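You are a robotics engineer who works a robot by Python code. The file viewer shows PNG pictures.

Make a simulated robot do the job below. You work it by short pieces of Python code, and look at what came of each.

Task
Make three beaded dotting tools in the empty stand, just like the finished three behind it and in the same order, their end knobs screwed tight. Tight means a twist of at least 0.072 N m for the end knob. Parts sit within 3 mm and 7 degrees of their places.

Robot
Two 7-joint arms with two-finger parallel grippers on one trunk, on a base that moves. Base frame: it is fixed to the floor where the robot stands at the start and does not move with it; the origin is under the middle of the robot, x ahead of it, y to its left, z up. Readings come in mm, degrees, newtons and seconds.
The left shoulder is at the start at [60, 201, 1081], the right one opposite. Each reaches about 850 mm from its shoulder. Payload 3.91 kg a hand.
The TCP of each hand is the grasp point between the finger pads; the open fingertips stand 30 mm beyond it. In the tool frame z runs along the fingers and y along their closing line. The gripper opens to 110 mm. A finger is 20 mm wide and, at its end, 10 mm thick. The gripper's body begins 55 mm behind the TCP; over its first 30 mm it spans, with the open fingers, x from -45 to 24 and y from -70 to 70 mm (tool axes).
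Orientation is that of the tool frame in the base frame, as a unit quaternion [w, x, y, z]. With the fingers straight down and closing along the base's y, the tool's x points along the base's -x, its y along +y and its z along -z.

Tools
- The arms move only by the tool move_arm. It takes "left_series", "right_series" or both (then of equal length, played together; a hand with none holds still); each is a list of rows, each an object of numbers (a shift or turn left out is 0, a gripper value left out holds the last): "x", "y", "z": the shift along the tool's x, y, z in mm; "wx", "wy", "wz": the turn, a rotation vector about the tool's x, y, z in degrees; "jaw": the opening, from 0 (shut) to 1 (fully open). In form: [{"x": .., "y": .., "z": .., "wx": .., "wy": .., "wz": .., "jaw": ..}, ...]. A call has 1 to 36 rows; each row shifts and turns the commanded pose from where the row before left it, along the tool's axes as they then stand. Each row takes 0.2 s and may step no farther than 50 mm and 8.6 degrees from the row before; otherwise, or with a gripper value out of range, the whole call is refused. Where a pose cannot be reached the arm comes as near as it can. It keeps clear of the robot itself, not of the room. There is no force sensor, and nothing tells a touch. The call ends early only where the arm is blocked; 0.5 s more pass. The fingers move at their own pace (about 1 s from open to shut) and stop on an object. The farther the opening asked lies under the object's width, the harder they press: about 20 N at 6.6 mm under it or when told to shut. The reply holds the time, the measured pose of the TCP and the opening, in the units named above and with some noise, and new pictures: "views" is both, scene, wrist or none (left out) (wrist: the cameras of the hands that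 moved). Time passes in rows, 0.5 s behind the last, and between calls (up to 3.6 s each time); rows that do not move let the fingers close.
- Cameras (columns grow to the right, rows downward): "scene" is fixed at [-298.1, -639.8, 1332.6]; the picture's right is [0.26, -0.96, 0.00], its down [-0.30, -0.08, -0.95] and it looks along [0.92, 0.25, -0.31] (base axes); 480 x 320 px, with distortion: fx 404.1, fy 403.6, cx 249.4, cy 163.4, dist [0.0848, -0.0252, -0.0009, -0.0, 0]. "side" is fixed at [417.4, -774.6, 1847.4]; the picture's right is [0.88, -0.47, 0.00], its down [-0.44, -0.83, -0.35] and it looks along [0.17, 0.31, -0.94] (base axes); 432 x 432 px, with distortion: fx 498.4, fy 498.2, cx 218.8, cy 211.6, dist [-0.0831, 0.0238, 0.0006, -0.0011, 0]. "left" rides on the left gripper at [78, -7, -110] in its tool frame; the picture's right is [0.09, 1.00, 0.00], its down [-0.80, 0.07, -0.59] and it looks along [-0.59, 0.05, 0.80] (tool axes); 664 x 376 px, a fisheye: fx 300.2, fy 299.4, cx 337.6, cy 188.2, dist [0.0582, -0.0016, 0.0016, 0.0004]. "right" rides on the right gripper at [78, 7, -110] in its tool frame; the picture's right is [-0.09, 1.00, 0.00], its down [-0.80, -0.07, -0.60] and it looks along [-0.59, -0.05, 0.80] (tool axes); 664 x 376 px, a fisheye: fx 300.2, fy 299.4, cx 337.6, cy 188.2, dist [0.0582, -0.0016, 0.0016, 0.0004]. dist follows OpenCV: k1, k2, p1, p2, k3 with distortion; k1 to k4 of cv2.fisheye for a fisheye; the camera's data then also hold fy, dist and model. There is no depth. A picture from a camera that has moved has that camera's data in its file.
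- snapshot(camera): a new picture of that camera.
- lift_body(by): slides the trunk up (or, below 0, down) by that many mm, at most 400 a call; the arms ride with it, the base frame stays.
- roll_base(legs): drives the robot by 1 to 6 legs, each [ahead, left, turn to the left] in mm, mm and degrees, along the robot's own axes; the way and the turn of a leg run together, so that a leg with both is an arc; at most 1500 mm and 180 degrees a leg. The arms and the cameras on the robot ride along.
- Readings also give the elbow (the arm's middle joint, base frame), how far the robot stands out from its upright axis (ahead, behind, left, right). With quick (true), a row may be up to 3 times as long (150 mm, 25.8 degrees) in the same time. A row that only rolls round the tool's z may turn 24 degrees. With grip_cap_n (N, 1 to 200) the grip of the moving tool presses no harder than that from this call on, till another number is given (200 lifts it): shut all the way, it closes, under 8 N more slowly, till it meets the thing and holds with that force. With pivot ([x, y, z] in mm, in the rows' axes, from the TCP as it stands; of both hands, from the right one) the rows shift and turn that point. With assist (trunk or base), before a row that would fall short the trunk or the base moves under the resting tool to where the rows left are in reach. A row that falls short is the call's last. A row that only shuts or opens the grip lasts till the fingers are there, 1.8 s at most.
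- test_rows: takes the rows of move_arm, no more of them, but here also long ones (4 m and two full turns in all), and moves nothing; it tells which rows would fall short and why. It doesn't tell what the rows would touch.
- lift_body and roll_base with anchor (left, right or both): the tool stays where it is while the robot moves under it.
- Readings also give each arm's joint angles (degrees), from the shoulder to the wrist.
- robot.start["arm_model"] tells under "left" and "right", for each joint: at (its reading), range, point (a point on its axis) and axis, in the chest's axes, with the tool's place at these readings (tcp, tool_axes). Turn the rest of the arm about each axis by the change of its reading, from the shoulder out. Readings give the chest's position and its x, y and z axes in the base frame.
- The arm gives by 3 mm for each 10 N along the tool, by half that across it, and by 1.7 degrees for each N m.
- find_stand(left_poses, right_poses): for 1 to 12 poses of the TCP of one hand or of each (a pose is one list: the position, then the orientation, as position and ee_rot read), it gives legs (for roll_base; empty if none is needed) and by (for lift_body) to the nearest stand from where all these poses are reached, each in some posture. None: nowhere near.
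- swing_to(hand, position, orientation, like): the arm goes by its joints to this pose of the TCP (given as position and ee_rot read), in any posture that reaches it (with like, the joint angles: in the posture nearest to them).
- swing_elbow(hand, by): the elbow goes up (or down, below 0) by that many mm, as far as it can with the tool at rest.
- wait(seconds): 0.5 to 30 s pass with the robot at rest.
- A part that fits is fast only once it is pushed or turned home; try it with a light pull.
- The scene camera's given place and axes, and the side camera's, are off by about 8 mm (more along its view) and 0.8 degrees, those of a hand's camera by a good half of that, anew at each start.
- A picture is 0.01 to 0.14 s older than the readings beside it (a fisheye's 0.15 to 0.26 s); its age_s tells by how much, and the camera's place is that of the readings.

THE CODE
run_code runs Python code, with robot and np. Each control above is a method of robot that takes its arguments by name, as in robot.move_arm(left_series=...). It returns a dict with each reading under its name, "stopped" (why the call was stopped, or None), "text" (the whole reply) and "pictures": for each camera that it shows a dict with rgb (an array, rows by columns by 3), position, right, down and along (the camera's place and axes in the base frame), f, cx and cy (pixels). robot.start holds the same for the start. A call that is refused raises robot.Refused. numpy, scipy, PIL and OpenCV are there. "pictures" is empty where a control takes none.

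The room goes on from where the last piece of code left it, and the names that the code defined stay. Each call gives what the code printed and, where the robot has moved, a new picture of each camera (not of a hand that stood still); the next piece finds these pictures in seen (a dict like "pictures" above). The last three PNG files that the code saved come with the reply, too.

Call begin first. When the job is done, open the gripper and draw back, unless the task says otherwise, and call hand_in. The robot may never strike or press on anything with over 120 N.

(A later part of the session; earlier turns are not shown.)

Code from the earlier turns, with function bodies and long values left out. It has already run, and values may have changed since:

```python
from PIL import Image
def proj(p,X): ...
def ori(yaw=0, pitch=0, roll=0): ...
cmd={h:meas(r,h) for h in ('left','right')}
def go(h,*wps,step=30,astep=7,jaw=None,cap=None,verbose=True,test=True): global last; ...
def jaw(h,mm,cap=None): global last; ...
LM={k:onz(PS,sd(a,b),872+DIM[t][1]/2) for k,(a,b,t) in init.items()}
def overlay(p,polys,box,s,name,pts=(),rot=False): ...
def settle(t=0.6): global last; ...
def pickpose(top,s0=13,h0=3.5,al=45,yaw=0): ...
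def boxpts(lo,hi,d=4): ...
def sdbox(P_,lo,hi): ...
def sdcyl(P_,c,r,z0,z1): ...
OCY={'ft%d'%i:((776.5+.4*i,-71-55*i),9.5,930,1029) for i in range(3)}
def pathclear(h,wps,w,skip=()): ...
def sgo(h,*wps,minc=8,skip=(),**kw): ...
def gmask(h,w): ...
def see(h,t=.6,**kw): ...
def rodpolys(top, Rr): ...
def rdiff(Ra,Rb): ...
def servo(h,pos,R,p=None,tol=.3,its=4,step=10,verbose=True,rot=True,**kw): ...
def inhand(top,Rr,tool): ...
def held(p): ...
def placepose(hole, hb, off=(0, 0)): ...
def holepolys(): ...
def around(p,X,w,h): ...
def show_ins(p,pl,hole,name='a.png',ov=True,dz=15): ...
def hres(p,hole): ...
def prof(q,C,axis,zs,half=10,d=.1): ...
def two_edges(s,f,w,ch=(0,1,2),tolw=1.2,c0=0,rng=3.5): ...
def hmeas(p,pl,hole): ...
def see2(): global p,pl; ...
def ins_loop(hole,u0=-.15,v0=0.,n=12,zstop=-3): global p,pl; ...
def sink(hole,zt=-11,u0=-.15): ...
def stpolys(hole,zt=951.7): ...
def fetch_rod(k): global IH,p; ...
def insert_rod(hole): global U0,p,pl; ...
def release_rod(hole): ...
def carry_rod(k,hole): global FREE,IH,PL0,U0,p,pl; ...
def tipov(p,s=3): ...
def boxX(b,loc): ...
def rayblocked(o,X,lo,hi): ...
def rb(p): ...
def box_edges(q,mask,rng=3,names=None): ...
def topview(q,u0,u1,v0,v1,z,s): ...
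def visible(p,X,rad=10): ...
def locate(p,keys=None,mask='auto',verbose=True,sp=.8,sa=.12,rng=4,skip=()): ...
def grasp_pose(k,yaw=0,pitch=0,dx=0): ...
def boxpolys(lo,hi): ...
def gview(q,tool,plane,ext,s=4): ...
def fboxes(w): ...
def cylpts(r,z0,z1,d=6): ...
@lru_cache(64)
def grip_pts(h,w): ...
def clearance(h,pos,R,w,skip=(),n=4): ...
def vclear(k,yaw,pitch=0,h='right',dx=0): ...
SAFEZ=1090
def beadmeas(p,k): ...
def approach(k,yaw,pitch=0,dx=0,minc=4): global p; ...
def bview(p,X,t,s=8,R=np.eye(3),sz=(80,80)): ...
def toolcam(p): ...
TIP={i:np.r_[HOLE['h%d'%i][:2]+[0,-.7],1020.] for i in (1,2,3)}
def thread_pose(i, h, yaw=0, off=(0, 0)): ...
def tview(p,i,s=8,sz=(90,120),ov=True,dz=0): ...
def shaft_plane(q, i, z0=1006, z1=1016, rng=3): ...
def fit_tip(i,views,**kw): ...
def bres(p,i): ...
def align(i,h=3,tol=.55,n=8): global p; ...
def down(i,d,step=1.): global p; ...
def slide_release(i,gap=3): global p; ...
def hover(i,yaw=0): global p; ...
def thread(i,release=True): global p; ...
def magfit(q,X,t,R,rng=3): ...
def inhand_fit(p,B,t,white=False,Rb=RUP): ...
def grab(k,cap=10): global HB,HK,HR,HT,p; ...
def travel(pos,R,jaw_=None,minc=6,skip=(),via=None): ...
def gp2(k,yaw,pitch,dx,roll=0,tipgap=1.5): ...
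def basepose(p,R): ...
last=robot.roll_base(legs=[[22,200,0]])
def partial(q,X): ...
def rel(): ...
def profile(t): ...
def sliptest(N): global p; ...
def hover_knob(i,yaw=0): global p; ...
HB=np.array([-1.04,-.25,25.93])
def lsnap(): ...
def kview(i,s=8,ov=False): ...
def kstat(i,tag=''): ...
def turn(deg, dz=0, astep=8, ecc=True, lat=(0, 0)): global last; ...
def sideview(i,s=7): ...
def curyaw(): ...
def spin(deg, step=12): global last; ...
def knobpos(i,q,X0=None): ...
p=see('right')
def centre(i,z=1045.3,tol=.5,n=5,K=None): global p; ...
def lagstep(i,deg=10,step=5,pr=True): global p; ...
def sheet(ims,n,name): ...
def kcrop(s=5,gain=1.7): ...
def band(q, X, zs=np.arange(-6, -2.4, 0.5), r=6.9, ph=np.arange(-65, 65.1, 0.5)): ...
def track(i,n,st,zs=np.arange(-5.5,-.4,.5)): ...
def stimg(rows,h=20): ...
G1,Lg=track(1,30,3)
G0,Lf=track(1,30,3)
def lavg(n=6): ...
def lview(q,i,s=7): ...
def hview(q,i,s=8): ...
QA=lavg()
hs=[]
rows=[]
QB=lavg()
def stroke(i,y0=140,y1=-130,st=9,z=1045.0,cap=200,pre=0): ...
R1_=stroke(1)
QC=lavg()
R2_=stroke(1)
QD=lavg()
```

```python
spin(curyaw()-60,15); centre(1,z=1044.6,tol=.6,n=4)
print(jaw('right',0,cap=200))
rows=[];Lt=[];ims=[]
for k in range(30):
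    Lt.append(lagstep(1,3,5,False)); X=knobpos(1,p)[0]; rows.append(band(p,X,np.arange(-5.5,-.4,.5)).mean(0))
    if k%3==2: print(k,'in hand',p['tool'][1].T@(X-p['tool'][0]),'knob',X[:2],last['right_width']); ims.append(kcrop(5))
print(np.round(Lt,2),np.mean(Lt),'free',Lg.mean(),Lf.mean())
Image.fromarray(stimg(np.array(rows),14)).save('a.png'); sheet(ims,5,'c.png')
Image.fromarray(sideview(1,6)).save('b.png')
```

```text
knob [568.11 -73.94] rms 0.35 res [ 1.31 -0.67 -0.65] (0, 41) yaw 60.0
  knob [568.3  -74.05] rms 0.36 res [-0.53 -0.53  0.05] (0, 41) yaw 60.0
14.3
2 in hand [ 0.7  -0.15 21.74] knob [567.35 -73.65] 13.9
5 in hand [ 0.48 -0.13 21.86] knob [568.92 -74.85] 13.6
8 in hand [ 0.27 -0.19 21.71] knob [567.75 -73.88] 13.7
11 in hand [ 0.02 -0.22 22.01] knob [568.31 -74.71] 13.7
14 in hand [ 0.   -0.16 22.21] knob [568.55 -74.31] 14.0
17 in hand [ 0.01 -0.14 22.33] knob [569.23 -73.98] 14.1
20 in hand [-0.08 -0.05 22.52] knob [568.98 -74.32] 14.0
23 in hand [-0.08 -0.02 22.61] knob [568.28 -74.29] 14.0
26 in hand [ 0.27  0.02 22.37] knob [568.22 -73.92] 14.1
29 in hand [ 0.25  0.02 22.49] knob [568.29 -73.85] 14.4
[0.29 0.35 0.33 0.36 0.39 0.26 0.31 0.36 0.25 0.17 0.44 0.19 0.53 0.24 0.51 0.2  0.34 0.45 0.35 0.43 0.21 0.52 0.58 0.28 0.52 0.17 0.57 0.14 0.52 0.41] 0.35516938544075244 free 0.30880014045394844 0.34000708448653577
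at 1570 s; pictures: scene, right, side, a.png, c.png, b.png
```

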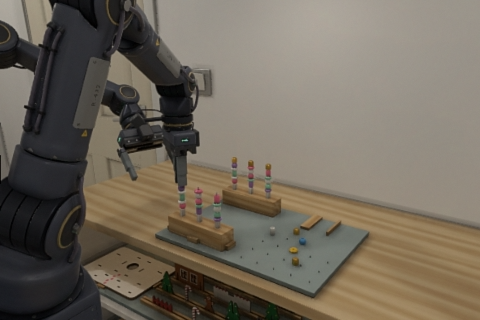

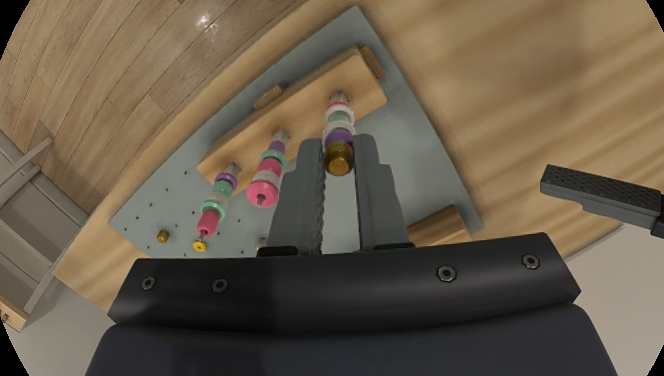

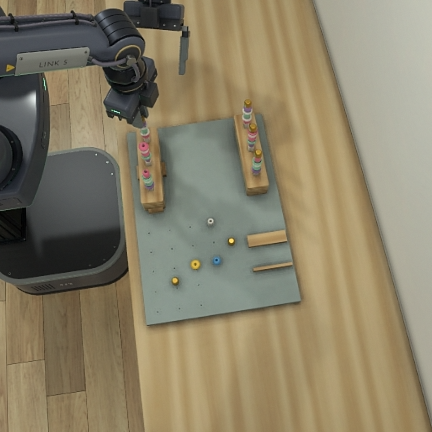

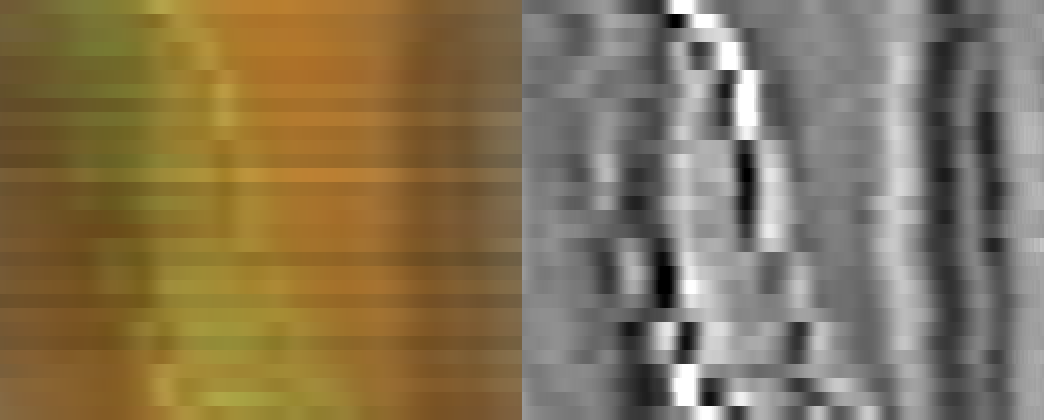

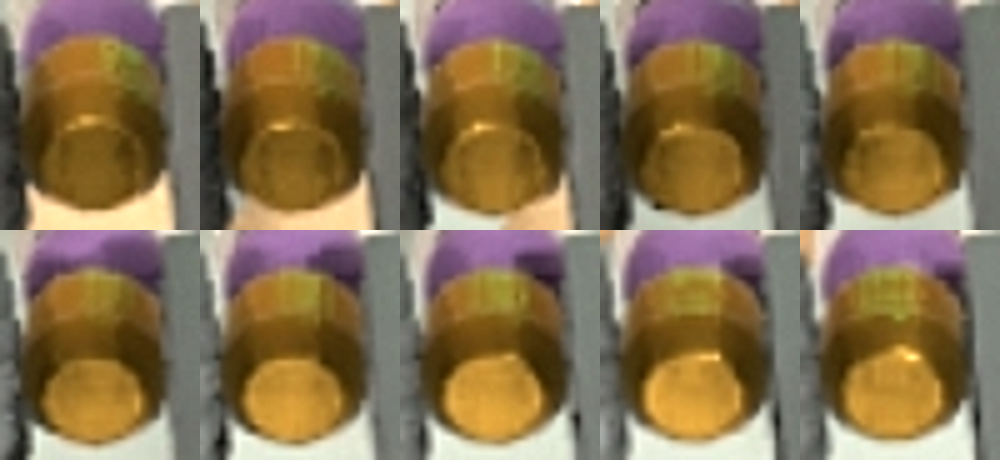

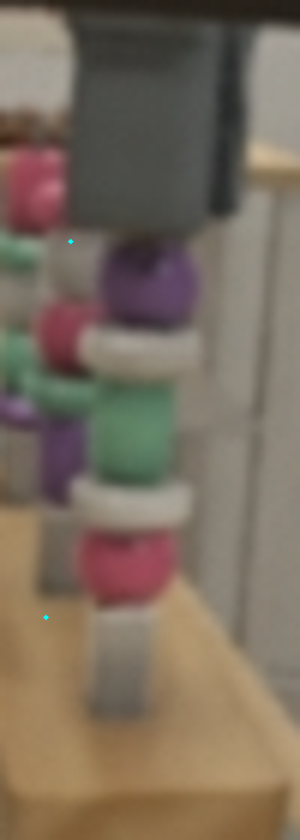

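```python
rows=[];Lt2=[];ims=[];W=[];hs=[]
for k in range(30):
    Lt2.append(lagstep(1,3,5,False)); X=knobpos(1,p)[0]; rows.append(band(p,X,np.arange(-5.5,-.4,.5)).mean(0)); W.append(last['right_width'])
    ih=p['tool'][1].T@(X-p['tool'][0])
    if k%3==2: print(k,'in hand',ih,'knob',X[:2],last['right_width']); ims.append(kcrop(5)); hs.append(hview(lsnap(),1))
    if abs(ih[0])>4: print('walked'); break
print(W);print(np.round(Lt2,2),np.mean(Lt2))
Image.fromarray(stimg(np.array(rows),14)).save('a.png'); sheet(hs,5,'c.png')
Image.fromarray(sideview(1,6)).save('b.png')
```

```text
2 in hand [ 0.28 -0.05 22.85] knob [569.2  -74.36] 14.3
5 in hand [ 1.08 -0.1  22.46] knob [568.05 -73.81] 14.3
8 in hand [ 0.88 -0.1  22.33] knob [567.5  -73.61] 13.5
11 in hand [ 0.82 -0.15 22.21] knob [567.79 -74.43] 13.5
14 in hand [ 1.21 -0.06 21.5 ] knob [566.75 -74.07] 13.6
17 in hand [ 1.   -0.09 22.11] knob [568.09 -73.44] 13.7
20 in hand [ 1.46 -0.11 22.11] knob [567.95 -73.17] 13.9
23 in hand [ 2.54 -0.09 22.06] knob [569.44 -72.26] 14.4
26 in hand [ 1.94 -0.12 22.53] knob [568.5  -72.61] 14.0
29 in hand [ 2.34 -0.27 22.44] knob [568.91 -72.82] 13.6
[14.4, 14.4, 14.3, 14.3, 14.3, 14.3, 13.8, 13.7, 13.5, 13.5, 13.5, 13.5, 13.6, 13.6, 13.6, 13.7, 13.7, 13.7, 13.8, 13.8, 13.9, 14.3, 14.4, 14.4, 14.3, 14.1, 14.0, 14.0, 13.6, 13.6]
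[0.52 0.12 0.33 0.43 0.47 0.57 0.4  0.45 0.49 0.57 0.13 0.33 0.44 0.53 0.65 0.15 0.47 0.32 0.38 0.57 0.28 0.42 0.1  0.27 0.29 0.36 0.43 0.46 0.35 0.46] 0.3913764018150794
at 1604 s; pictures: scene, right, side, a.png, c.png, b.png
```

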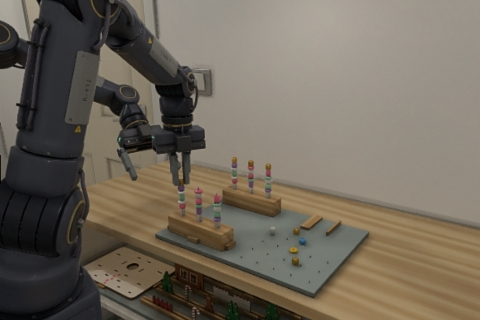

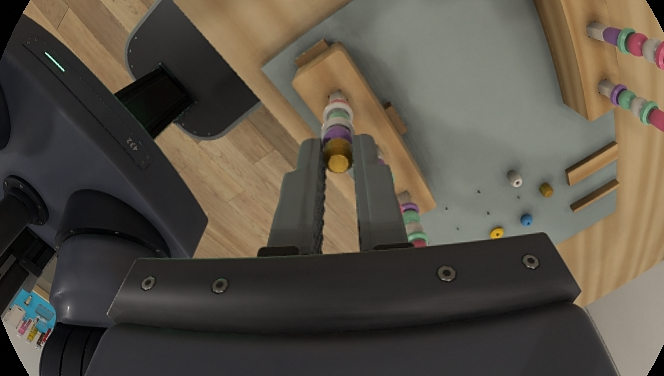

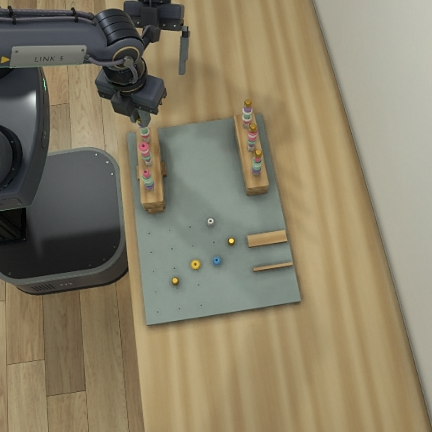

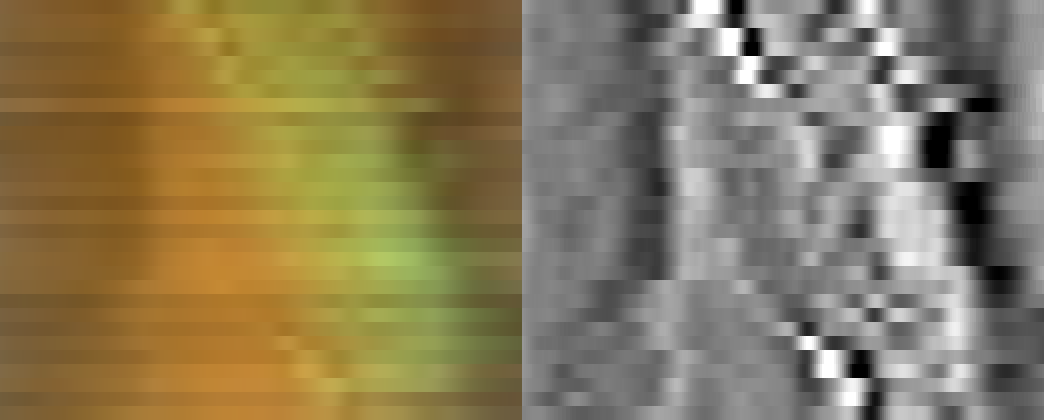

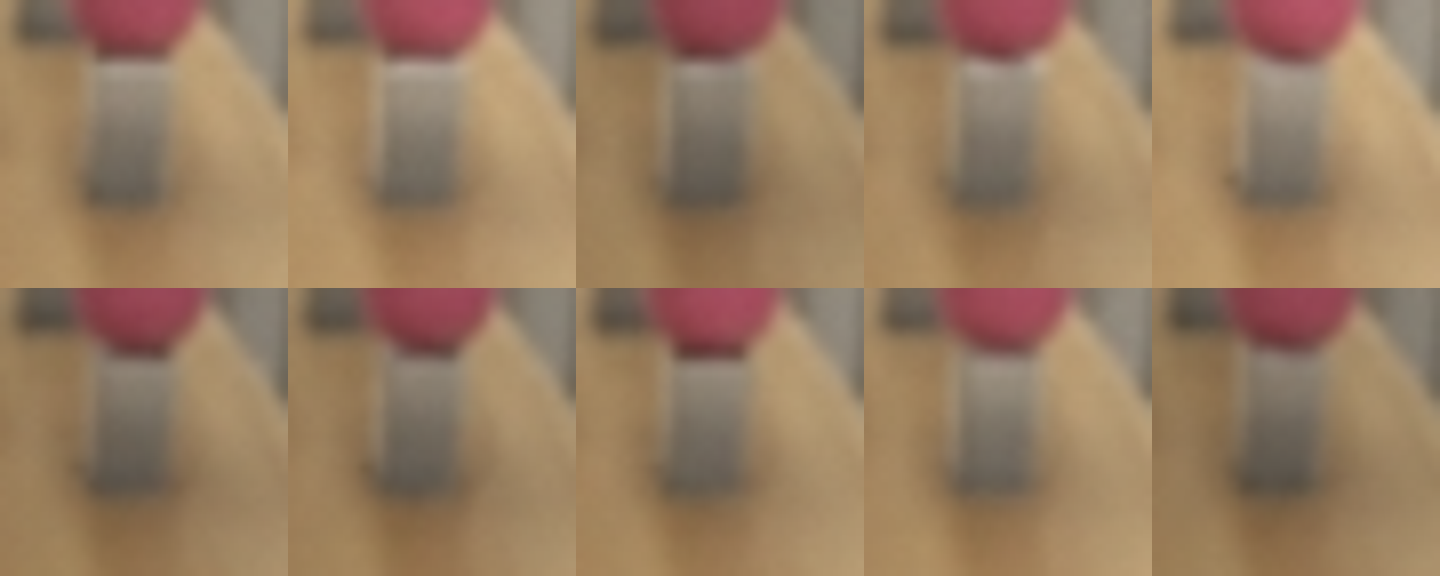

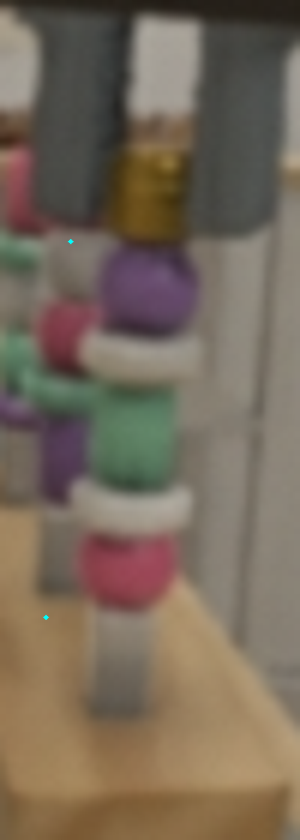

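```python
def finestroke(i,y0=90,n=50,st=3,z=1044.4):
    if last['right_width']<20: jaw('right',26)
    spin(curyaw()-y0,15); centre(i,z=z,tol=.6,n=4)
    print('grip',jaw('right',0,cap=200))
    rows=[];L=[];W=[];IH=[]
    for k in range(n):
        L.append(lagstep(i,st,5,False)); X=knobpos(i,p)[0]; rows.append(band(p,X,np.arange(-5.5,-.4,.5)).mean(0)); W.append(last['right_width'])
        ih=p['tool'][1].T@(X-p['tool'][0]); IH.append(ih[0])
        if abs(ih[0])>4: print('walked'); break
    print('W',W); print('lag',np.round(L,2),'mean %.2f p80 %.2f max %.2f'%(np.mean(L),np.percentile(L,80),max(L))); print('x in hand',np.round(IH[::4],1))
    Image.fromarray(stimg(np.array(rows),12)).save('a.png')
    return np.array(L),np.array(W)
print('free p80',np.percentile(Lf,80),np.percentile(Lg,80),'max',Lf.max(),Lg.max())
La,Wa=finestroke(1,70,50)
Image.fromarray(sideview(1,6)).save('b.png')
```

```text
free p80 0.41478799100583696 0.39813529438622897 max 0.4442084482847425 0.4292035882476496
  knob [567.96 -74.15] rms 0.31 res [1.25 0.44 0.24] (0, 42) yaw 70.0
  knob [568.24 -74.14] rms 0.37 res [-0.48 -0.25  1.01] (0, 42) yaw 70.0
  knob [568.19 -74.2 ] rms 0.43 res [-0.88 -0.28 -0.78] (0, 42) yaw 70.0
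  knob [568.17 -74.13] rms 0.37 res [-0.83 -0.28 -0.66] (0, 42) yaw 70.0
grip 13.9
W [13.8, 13.8, 13.6, 13.6, 13.7, 13.8, 14.1, 14.2, 14.2, 13.9, 14.0, 14.0, 13.9, 13.9, 14.2, 14.1, 13.6, 13.8, 13.8, 13.4, 13.8, 13.9, 14.2, 14.3, 13.7, 14.1, 14.1, 14.0, 14.0, 13.9, 13.9, 13.9, 13.9, 13.9, 13.9, 14.0, 14.2, 14.2, 14.3, 14.2, 14.3, 14.3, 14.2, 14.2, 13.9, 13.8, 13.7, 13.7, 13.7, 13.6]
lag [0.3  0.4  0.5  0.68 0.31 0.23 0.58 0.28 0.58 0.2  0.34 0.43 0.57 0.16 0.35 0.42 0.44 0.5  0.31 0.44 0.58 0.31 0.51 0.43 0.59 0.3  0.38 0.44 0.47 0.49 0.58
 0.4  0.52 0.69 0.4  0.59 0.3  0.64 0.35 0.19 0.55 0.6  0.55 0.47 0.54 0.31 0.51 0.55 0.19 0.55] mean 0.44 p80 0.57 max 0.69
x in hand [-0.1  0.1  0.   0.4  0.6  1.3  1.6  1.2  1.2  1.5  1.2  1.8  2.4]
at 1669 s; pictures: scene, right, side, a.png, b.png
```

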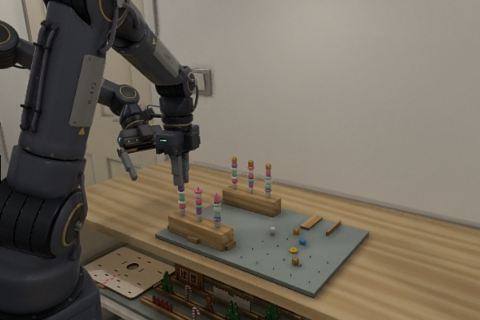

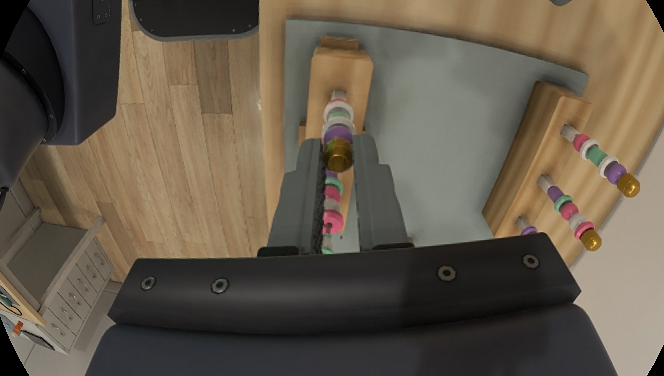

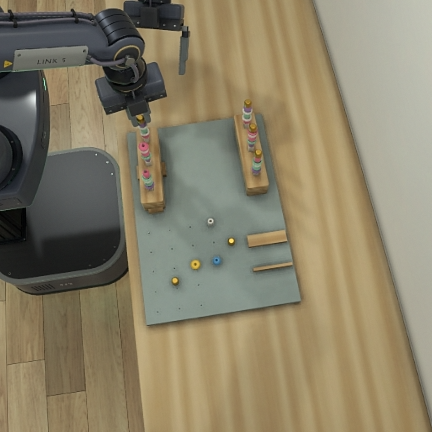

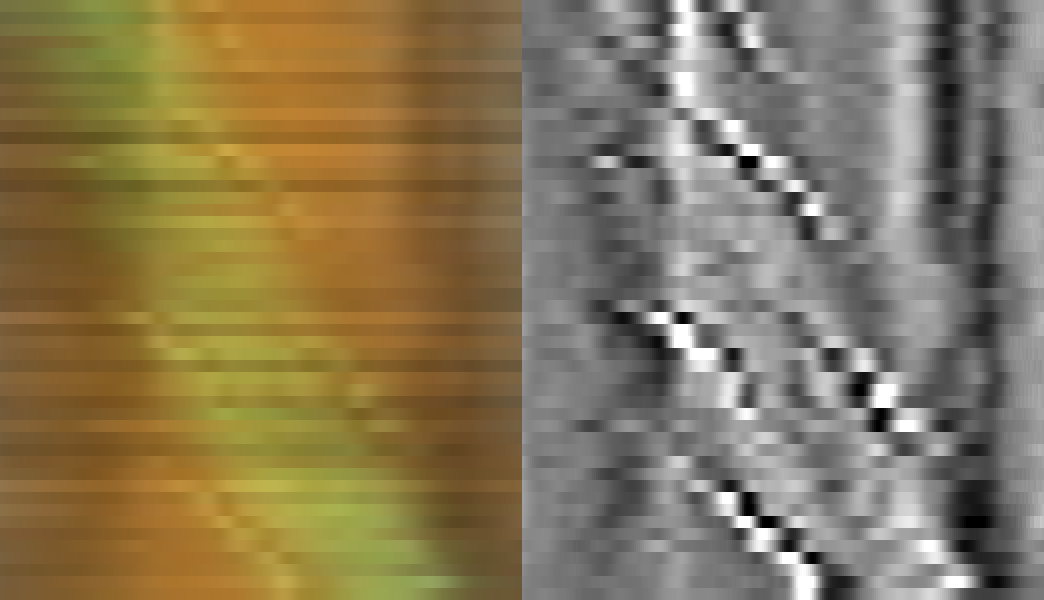

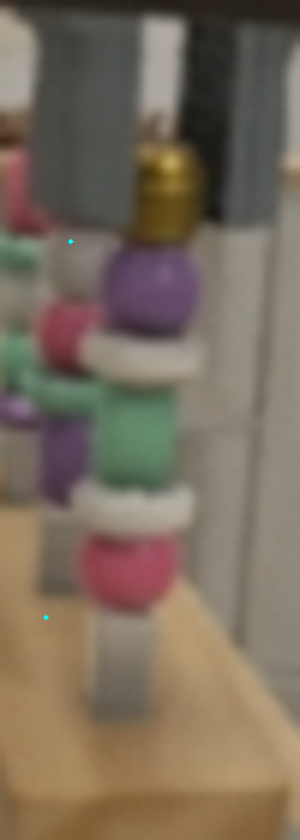

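```python
jaw('right',26); settle(.6); QE=lavg()
Image.fromarray(np.hstack([lview(QA,1),lview(QD,1),lview(QE,1)])).save('b.png')
go('right',cmd['right'][0]+[0,0,20],step=5,verbose=False); go('right',np.r_[cmd['right'][0][:2],SAFEZ],step=15,verbose=False)
p=see('right'); print(knobpos(1,p)[0])
print(LM['k2'],LM['k3'])
```

```text
loc 1052 0 63 d [ 0.28  0.51 -0.38  0.01 -0.04 -0.07] rms None
[ 568.3   -71.77 1021.9 ]
[ 709.31 -306.65  899.7 ] [ 589.43 -369.25  900.48]
at 1673 s; pictures: scene, right, side, b.png
```

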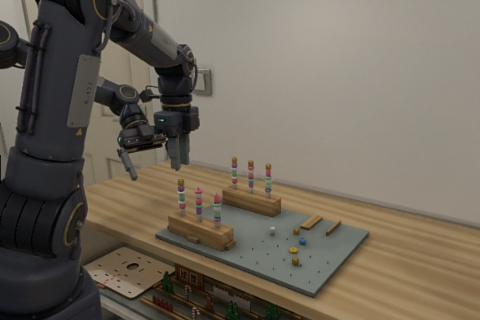

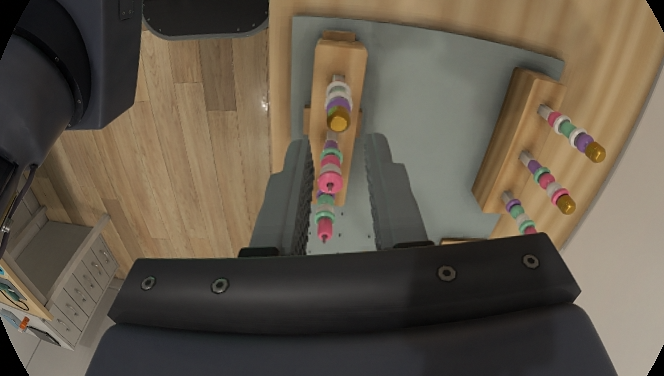

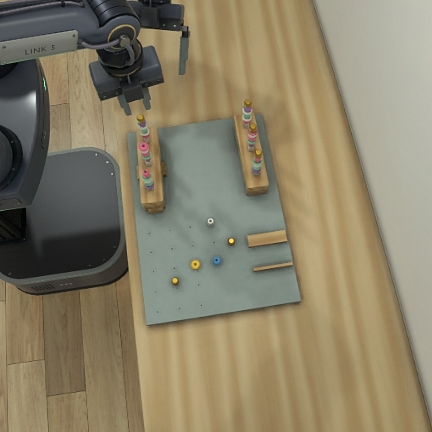

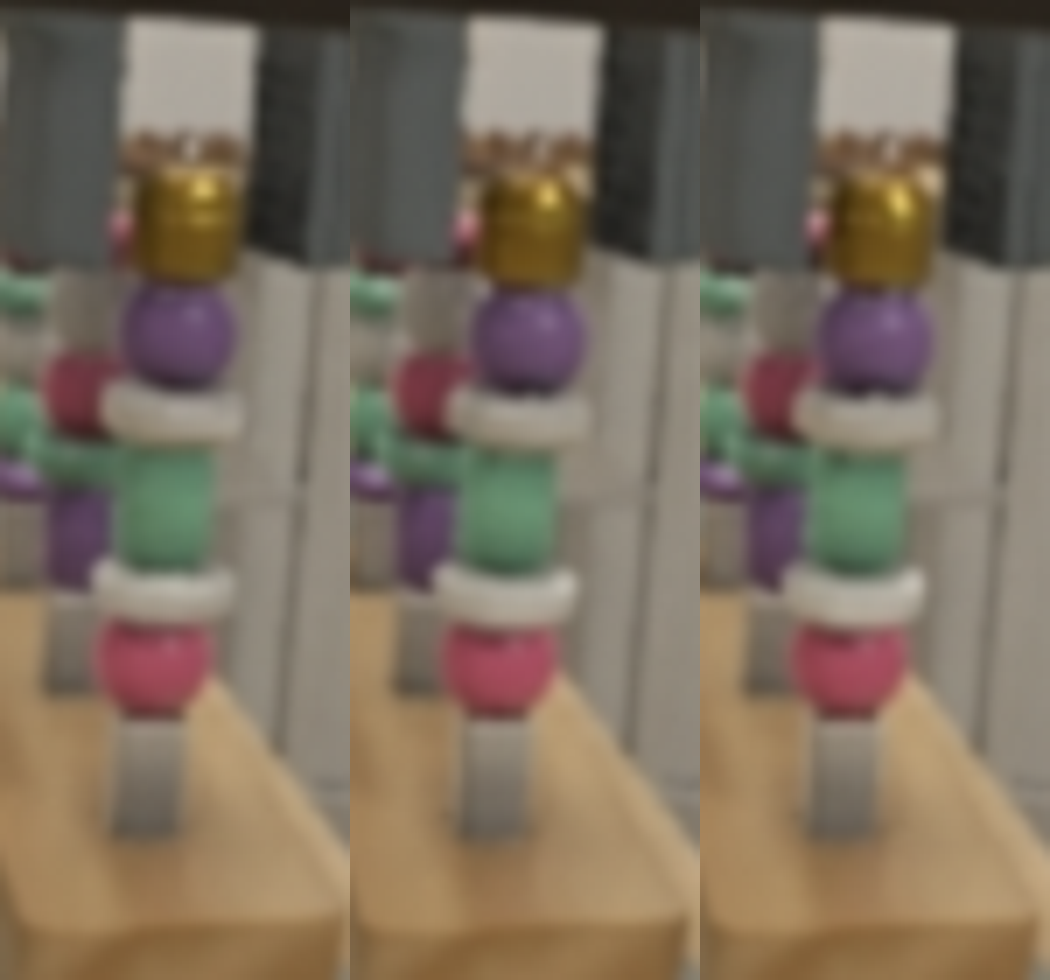

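```python
OCY['kn1']=(np.array([568.3,-73.9]),7.3,1010,1029)
def tipmeas(i,yaws=(-45,0,45,90)):
    global p
    V=[]
    for y in yaws:
        sgo('right',(np.r_[TIP[i][:2],1072],ori(y)),verbose=False,step=15,jaw=34); p=see('right',verbose=False); V.append(p)
    x=fit_tip(i,V,z0=1015.5,z1=1018.5)
    old=TIP[i].copy(); TIP[i][:2]=x
    Image.fromarray(np.hstack([overlay(q,[],around(q,TIP[i],30,40),10,None,[proj(q,TIP[i]),proj(q,TIP[i]-[0,0,7])],rot=True) for q in V])).save('a.png')
    return V
V2=tipmeas(2)
```

```text
tip 2 [ 566.78 -127.65] was [ 567.73 -128.31] offs [np.float64(-0.35), np.float64(0.55), np.float64(1.25), np.float64(0.85)] score [np.float64(15.0), np.float64(12.3), np.float64(12.6), np.float64(9.8)] res [ 0.09  0.03 -0.14  0.16]
at 1683 s; pictures: scene, right, side, a.png
```

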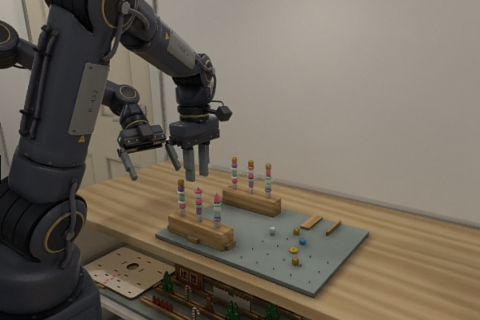

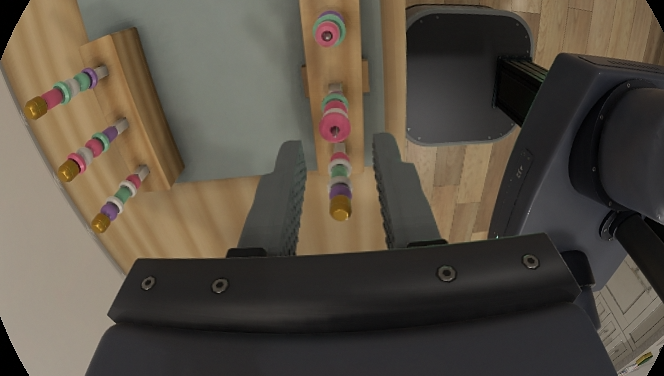

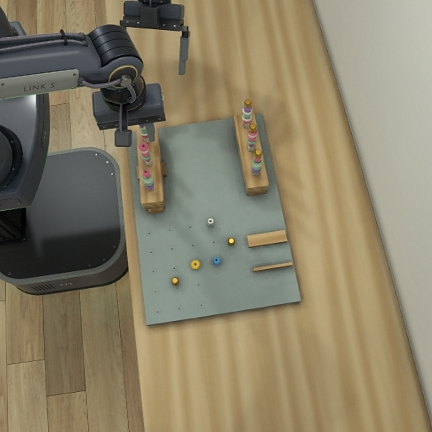

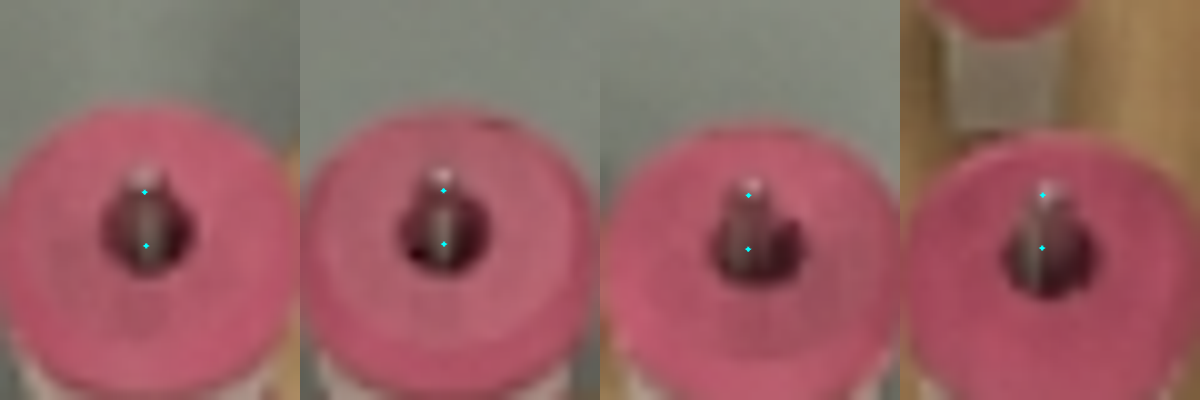

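```python
sgo('left',([632,55,1030],cmd['left'][1]),step=10); PL0=see('left')
sgo('right',(np.r_[TIP[2][:2],SAFEZ],ori(0)),verbose=False)
print(vclear('k2',0))
p=approach('k2',0)
Image.fromarray(gview(p,'k2') if False else overlay(p,[],around(p,LM['k2'],80,80),8,None,rot=True)).save('a.png')
Image.fromarray(lview(lsnap(),2,6)).save('b.png')
```

```text
left at [ 632.   55. 1030.] err [ 1.29  0.45 -0.3 ] [ 0.11 -0.33 -0.1 ] w 109.8 J [0.3, 44.2, 24.1, 87.1, 11.3, 55.7, -92.9] chestz 1081.1
loc 1057 3 55 d [-0.38 -2.02  0.76  0.05  0.01  0.09] rms 0.13
(19.7, 'finger', 'br')
loc 1058 2 38 d [ 1.45  0.58 -0.43  0.01 -0.06  0.01] rms 0.31
bead re-measured [0.09 0.08 0.  ] rms 0.15 grow -0.34
  moved [  1.2    0.45 -19.87] -> res [0.41 0.58 1.36] [ 0.16 -0.32  0.33] nlm (2, 32) meas-true [-0.63  0.21  0.14]
  moved [ -0.41  -0.58 -13.56] -> res [ 0.88 -1.2  -1.35] [ 0.13 -0.3   0.31] nlm (2, 29) meas-true [-1.02  1.18  0.25]
  res(tool) [ 0.64  1.19 -0.27] (2, 28)
  res(tool) [ 0.43  0.06 -0.22] (2, 27)
at 1698 s; pictures: scene, right, left, side, a.png, b.png
```

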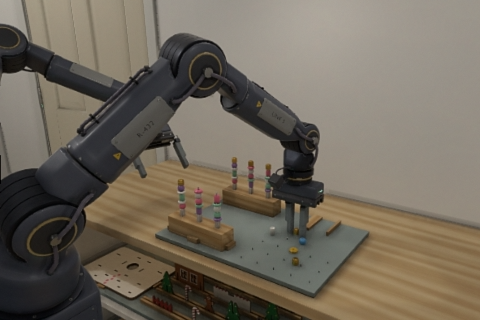

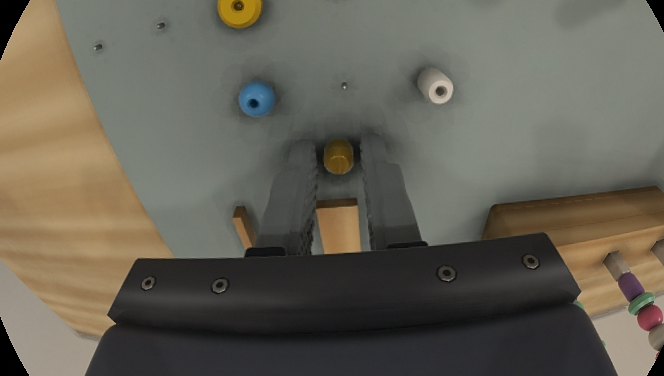

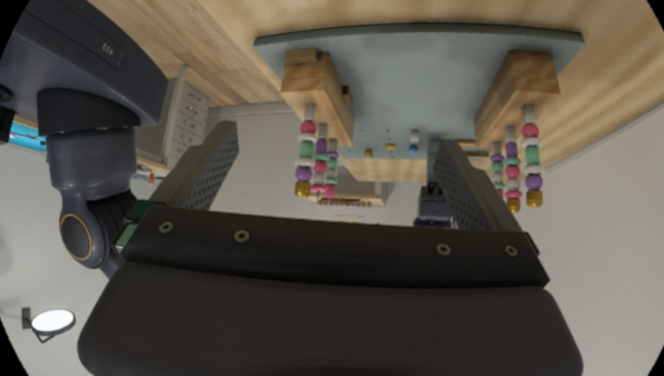

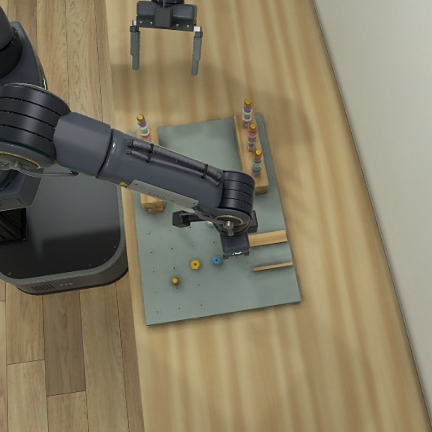

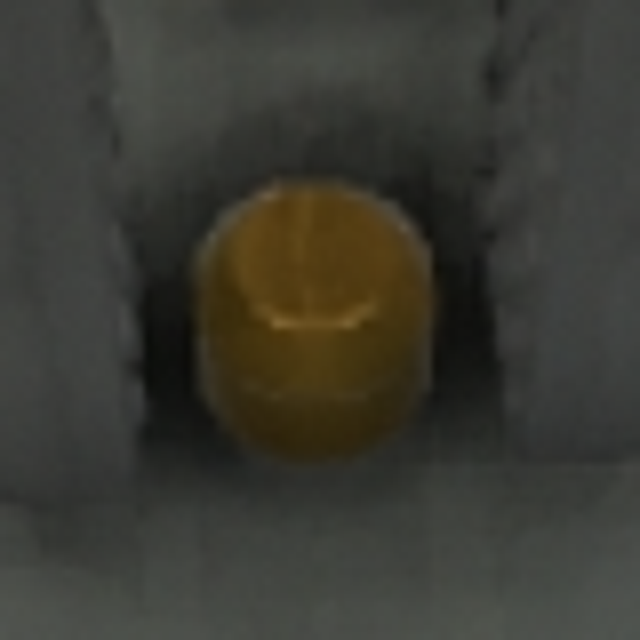

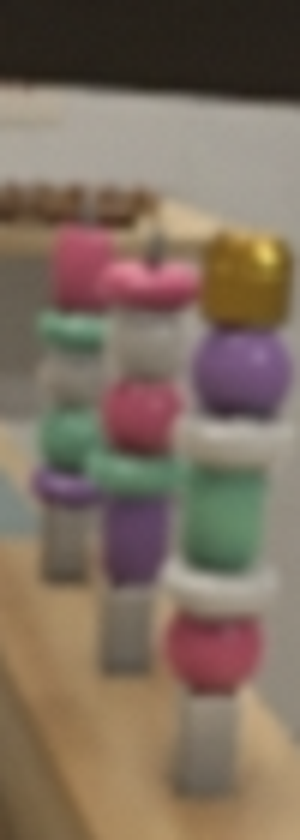

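```python
grab('k2',15); print(HB); HB[1]=-0.2
hover_knob(2)
print(bres(p,2))
Image.fromarray(kview(2,9,True)).save('b.png')
```

```text
width 14.2
expected in hand [-0.4   0.   26.12]
in hand [-0.08 -0.27 26.12] rms 0.32 grow -0.06 w 14.1
[-0.08 -0.27 26.12]
loc 1066 4 70 d [-0.2   0.51  0.27 -0.06  0.02  0.11] rms 0.23
  moved [ 2.54 -0.98  2.76] -> res [ 0.43 -0.17  0.14] [-0.   -0.07  0.26] nlm (4, 71) meas-true [-0.48 -0.13  2.34]
  moved [-0.43  0.17 -0.14] -> res [-0.5  -0.3   0.69] [-0.02  0.01 -0.24] nlm (3, 72) meas-true [ 0.58  0.8  -0.21]
in hand now [-0.15 -0.29 26.12] rms 0.15620426321052716
[-0.5  -0.31 19.69]
at 1708 s; pictures: scene, right, side, a.png, c.png, b.png
```

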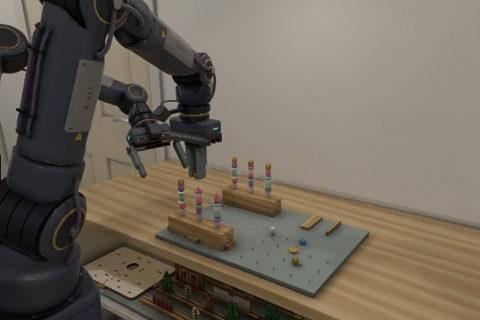

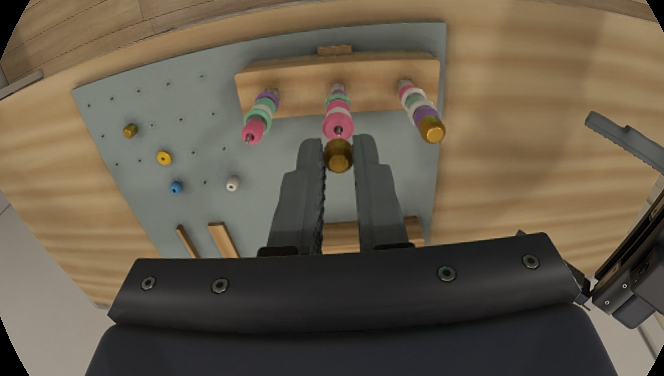

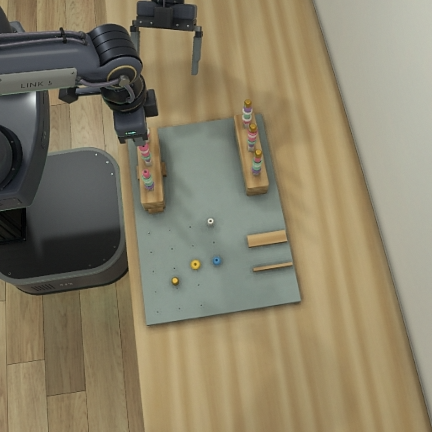

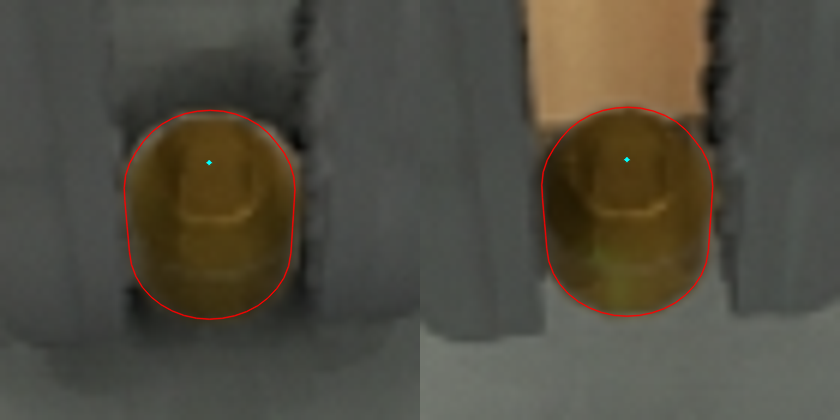

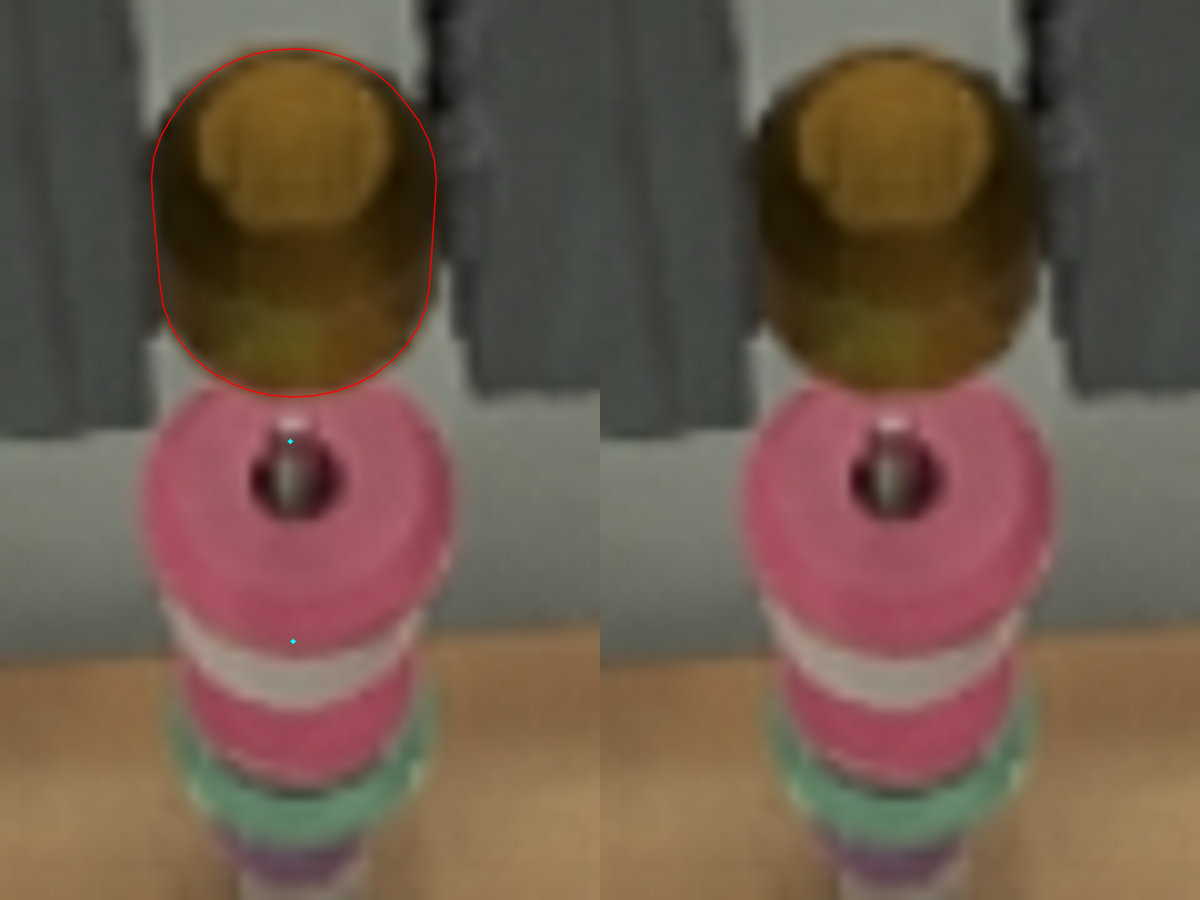

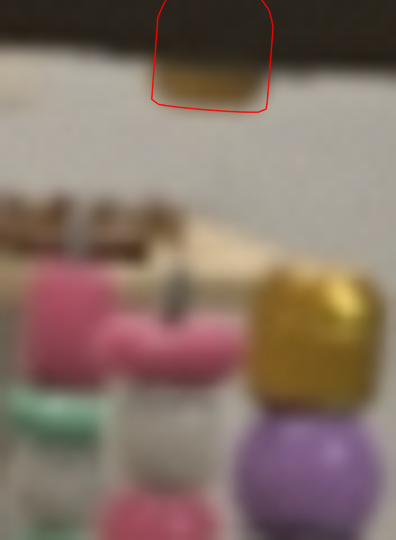

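```python
def seat_knob(i,yaw=0):
    global p
    p1,R1=thread_pose(i,7,yaw); p=servo('right',p1,R1,p,its=1,step=5,rot=False,verbose=False)
    assert align(i,2.5,.45,10)
    ims=[kview(i,6)]; d0=kstat(i,'start')
    for k in range(11):
        r=bres(p,i); c=np.where(np.abs(r[:2])>.6,-.5*r[:2],0)
        go('right',cmd['right'][0]+[c[0],c[1],-1.1],step=1.5,verbose=False); p=see('right',verbose=False)
        d=kstat(i,str(k))
        if k%3==2: ims.append(kview(i,6))
        if d[2]-d0[2]>2.2 or bres(p,i)[2]<-6.2: break
    ims.append(kview(i,6)); Image.fromarray(np.hstack(ims)).save('b.png')
    Image.fromarray(tview(p,i,8,(70,100),False)).save('a.png')
seat_knob(2)
```

```text
res [-0.76  0.03  2.52] (4, 67)
  res [-0.76 -0.06  2.6 ] (3, 67)
  res [-0.46 -0.21  1.11] (4, 65)
  res [ 0.34 -0.77  2.01] (4, 67)
  res [-0.02 -1.08  2.38] (3, 67)
  res [ 0.33 -0.25  2.71] (4, 67)
  aligned [ 0.33 -0.25  0.21]
start res [ 0.33 -0.25  2.71] true-cmd [-1.93 -2.01 -1.76] yawlag 0.28 slip [ 0.   -0.11] w 14.1 (4, 67) J7 15.6
0 res [-0.11 -0.07  1.61] true-cmd [-2.34 -1.81 -1.76] yawlag 0.27 slip [ 0.   -0.08] w 14.1 (4, 65) J7 15.6
1 res [0.31 0.27 1.08] true-cmd [-1.94 -1.5  -1.19] yawlag 0.28 slip [ 0.   -0.09] w 14.1 (3, 66) J7 15.7
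2 res [ 0.98 -0.08 -0.47] true-cmd [-1.29 -1.85 -1.63] yawlag 0.28 slip [ 0.02 -0.06] w 14.1 (3, 66) J7 15.6
3 res [ 0.08  0.12 -1.83] true-cmd [-1.67 -1.62 -1.9 ] yawlag 0.28 slip [ 0.05 -0.08] w 14.1 (4, 66) J7 15.6
4 res [ 0.87 -0.3  -3.29] true-cmd [-0.92 -2.07 -2.25] yawlag 0.27 slip [ 0.05 -0.1 ] w 14.1 (3, 66) J7 15.5
5 res [ 0.08  0.54 -3.93] true-cmd [-1.25 -1.22 -1.8 ] yawlag 0.28 slip [ 0.07 -0.14] w 14.1 (3, 65) J7 15.7
6 res [-0.35  0.58 -4.95] true-cmd [-1.67 -1.18 -1.72] yawlag 0.28 slip [ 0.07 -0.13] w 14.1 (3, 65) J7 15.8
7 res [ 0.24  1.13 -6.25] true-cmd [-1.06 -0.54 -1.92] yawlag 0.27 slip [ 0.04 -0.14] w 14.1 (3, 63) J7 15.9
at 1726 s; pictures: scene, right, side, b.png, a.png
```

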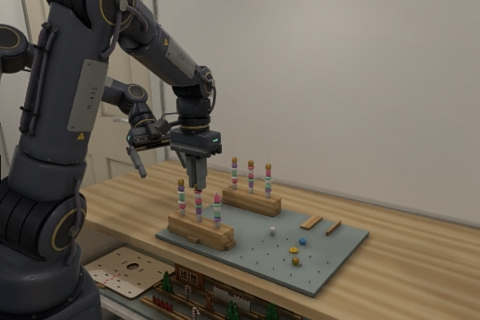

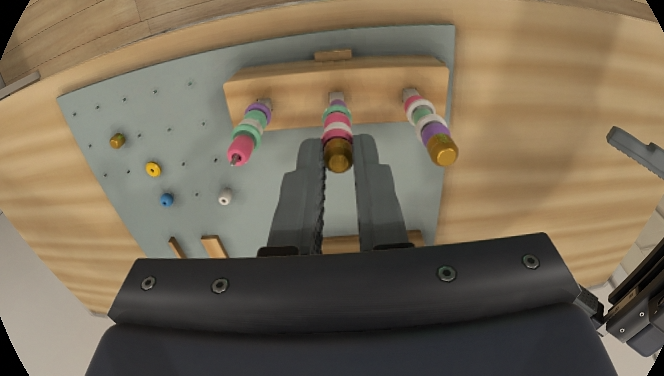

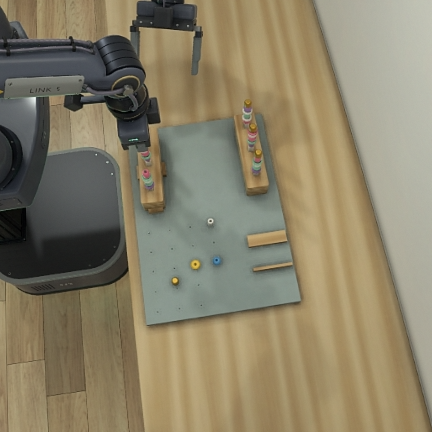

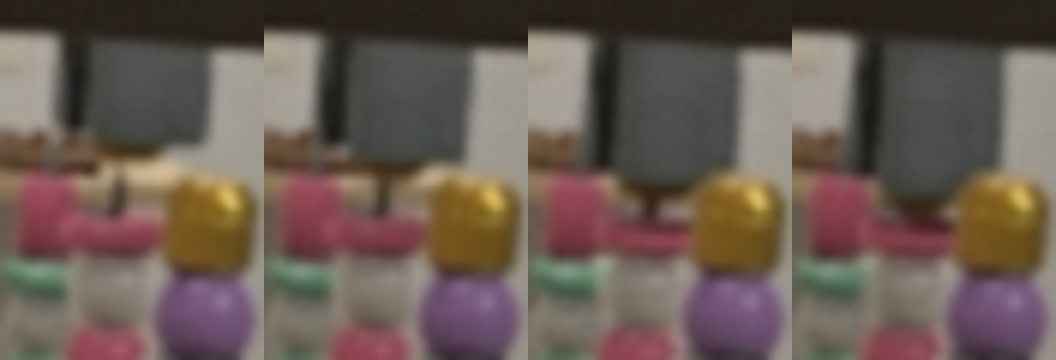

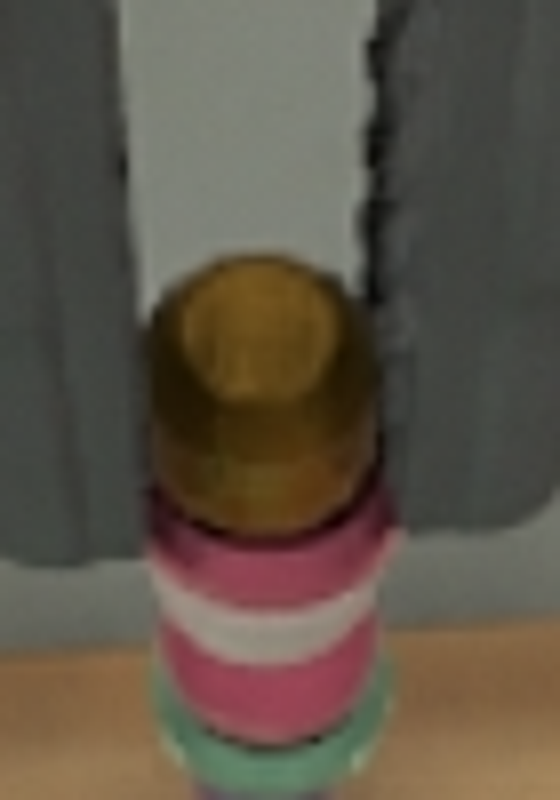

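```python
def press_turn(i,z0):
    global p
    for k in range(4):
        r=bres(p,i); c=np.where(np.abs(r[:2])>.6,-.5*r[:2],0)
        go('right',cmd['right'][0]+[c[0],c[1],-.8],step=1.5,verbose=False); p=see('right',verbose=False); d=kstat(i,'dn')
        if d[2]-z0>1.0: break
    ims=[kview(i,6)]
    for k in range(3):
        turn(40); p=see('right',verbose=False); kstat(i,'turn'); ims.append(kview(i,6))
    Image.fromarray(np.hstack(ims)).save('b.png')
press_turn(2,-1.8)
```

```text
dn res [-0.2   0.65 -6.11] true-cmd [-1.56 -0.53 -0.98] yawlag 0.29 slip [ 0.03 -0.14] w 14.1 (3, 63) J7 15.9
dn res [-0.69 -0.46 -6.14] true-cmd [-2.05 -1.39 -0.21] yawlag 0.28 slip [-0.04 -0.12] w 14.1 (4, 60) J7 15.6
turn res [-0.2  -0.73 -6.52] true-cmd [-1.44 -1.67 -0.58] yawlag 0.11 slip [-0.13 -0.11] w 14.1 (1, 70) J7 54.5
turn res [-1.2  -0.39 -6.79] true-cmd [-2.63 -1.38 -0.86] yawlag 0.31 slip [-0.09 -0.08] w 14.1 (0, 44) J7 93.0
turn res [-1.89 -0.96 -6.66] true-cmd [-3.22 -1.91 -0.72] yawlag 0.35 slip [0.21 0.01] w 14.1 (3, 38) J7 131.4
at 1734 s; pictures: scene, right, side, b.png
```

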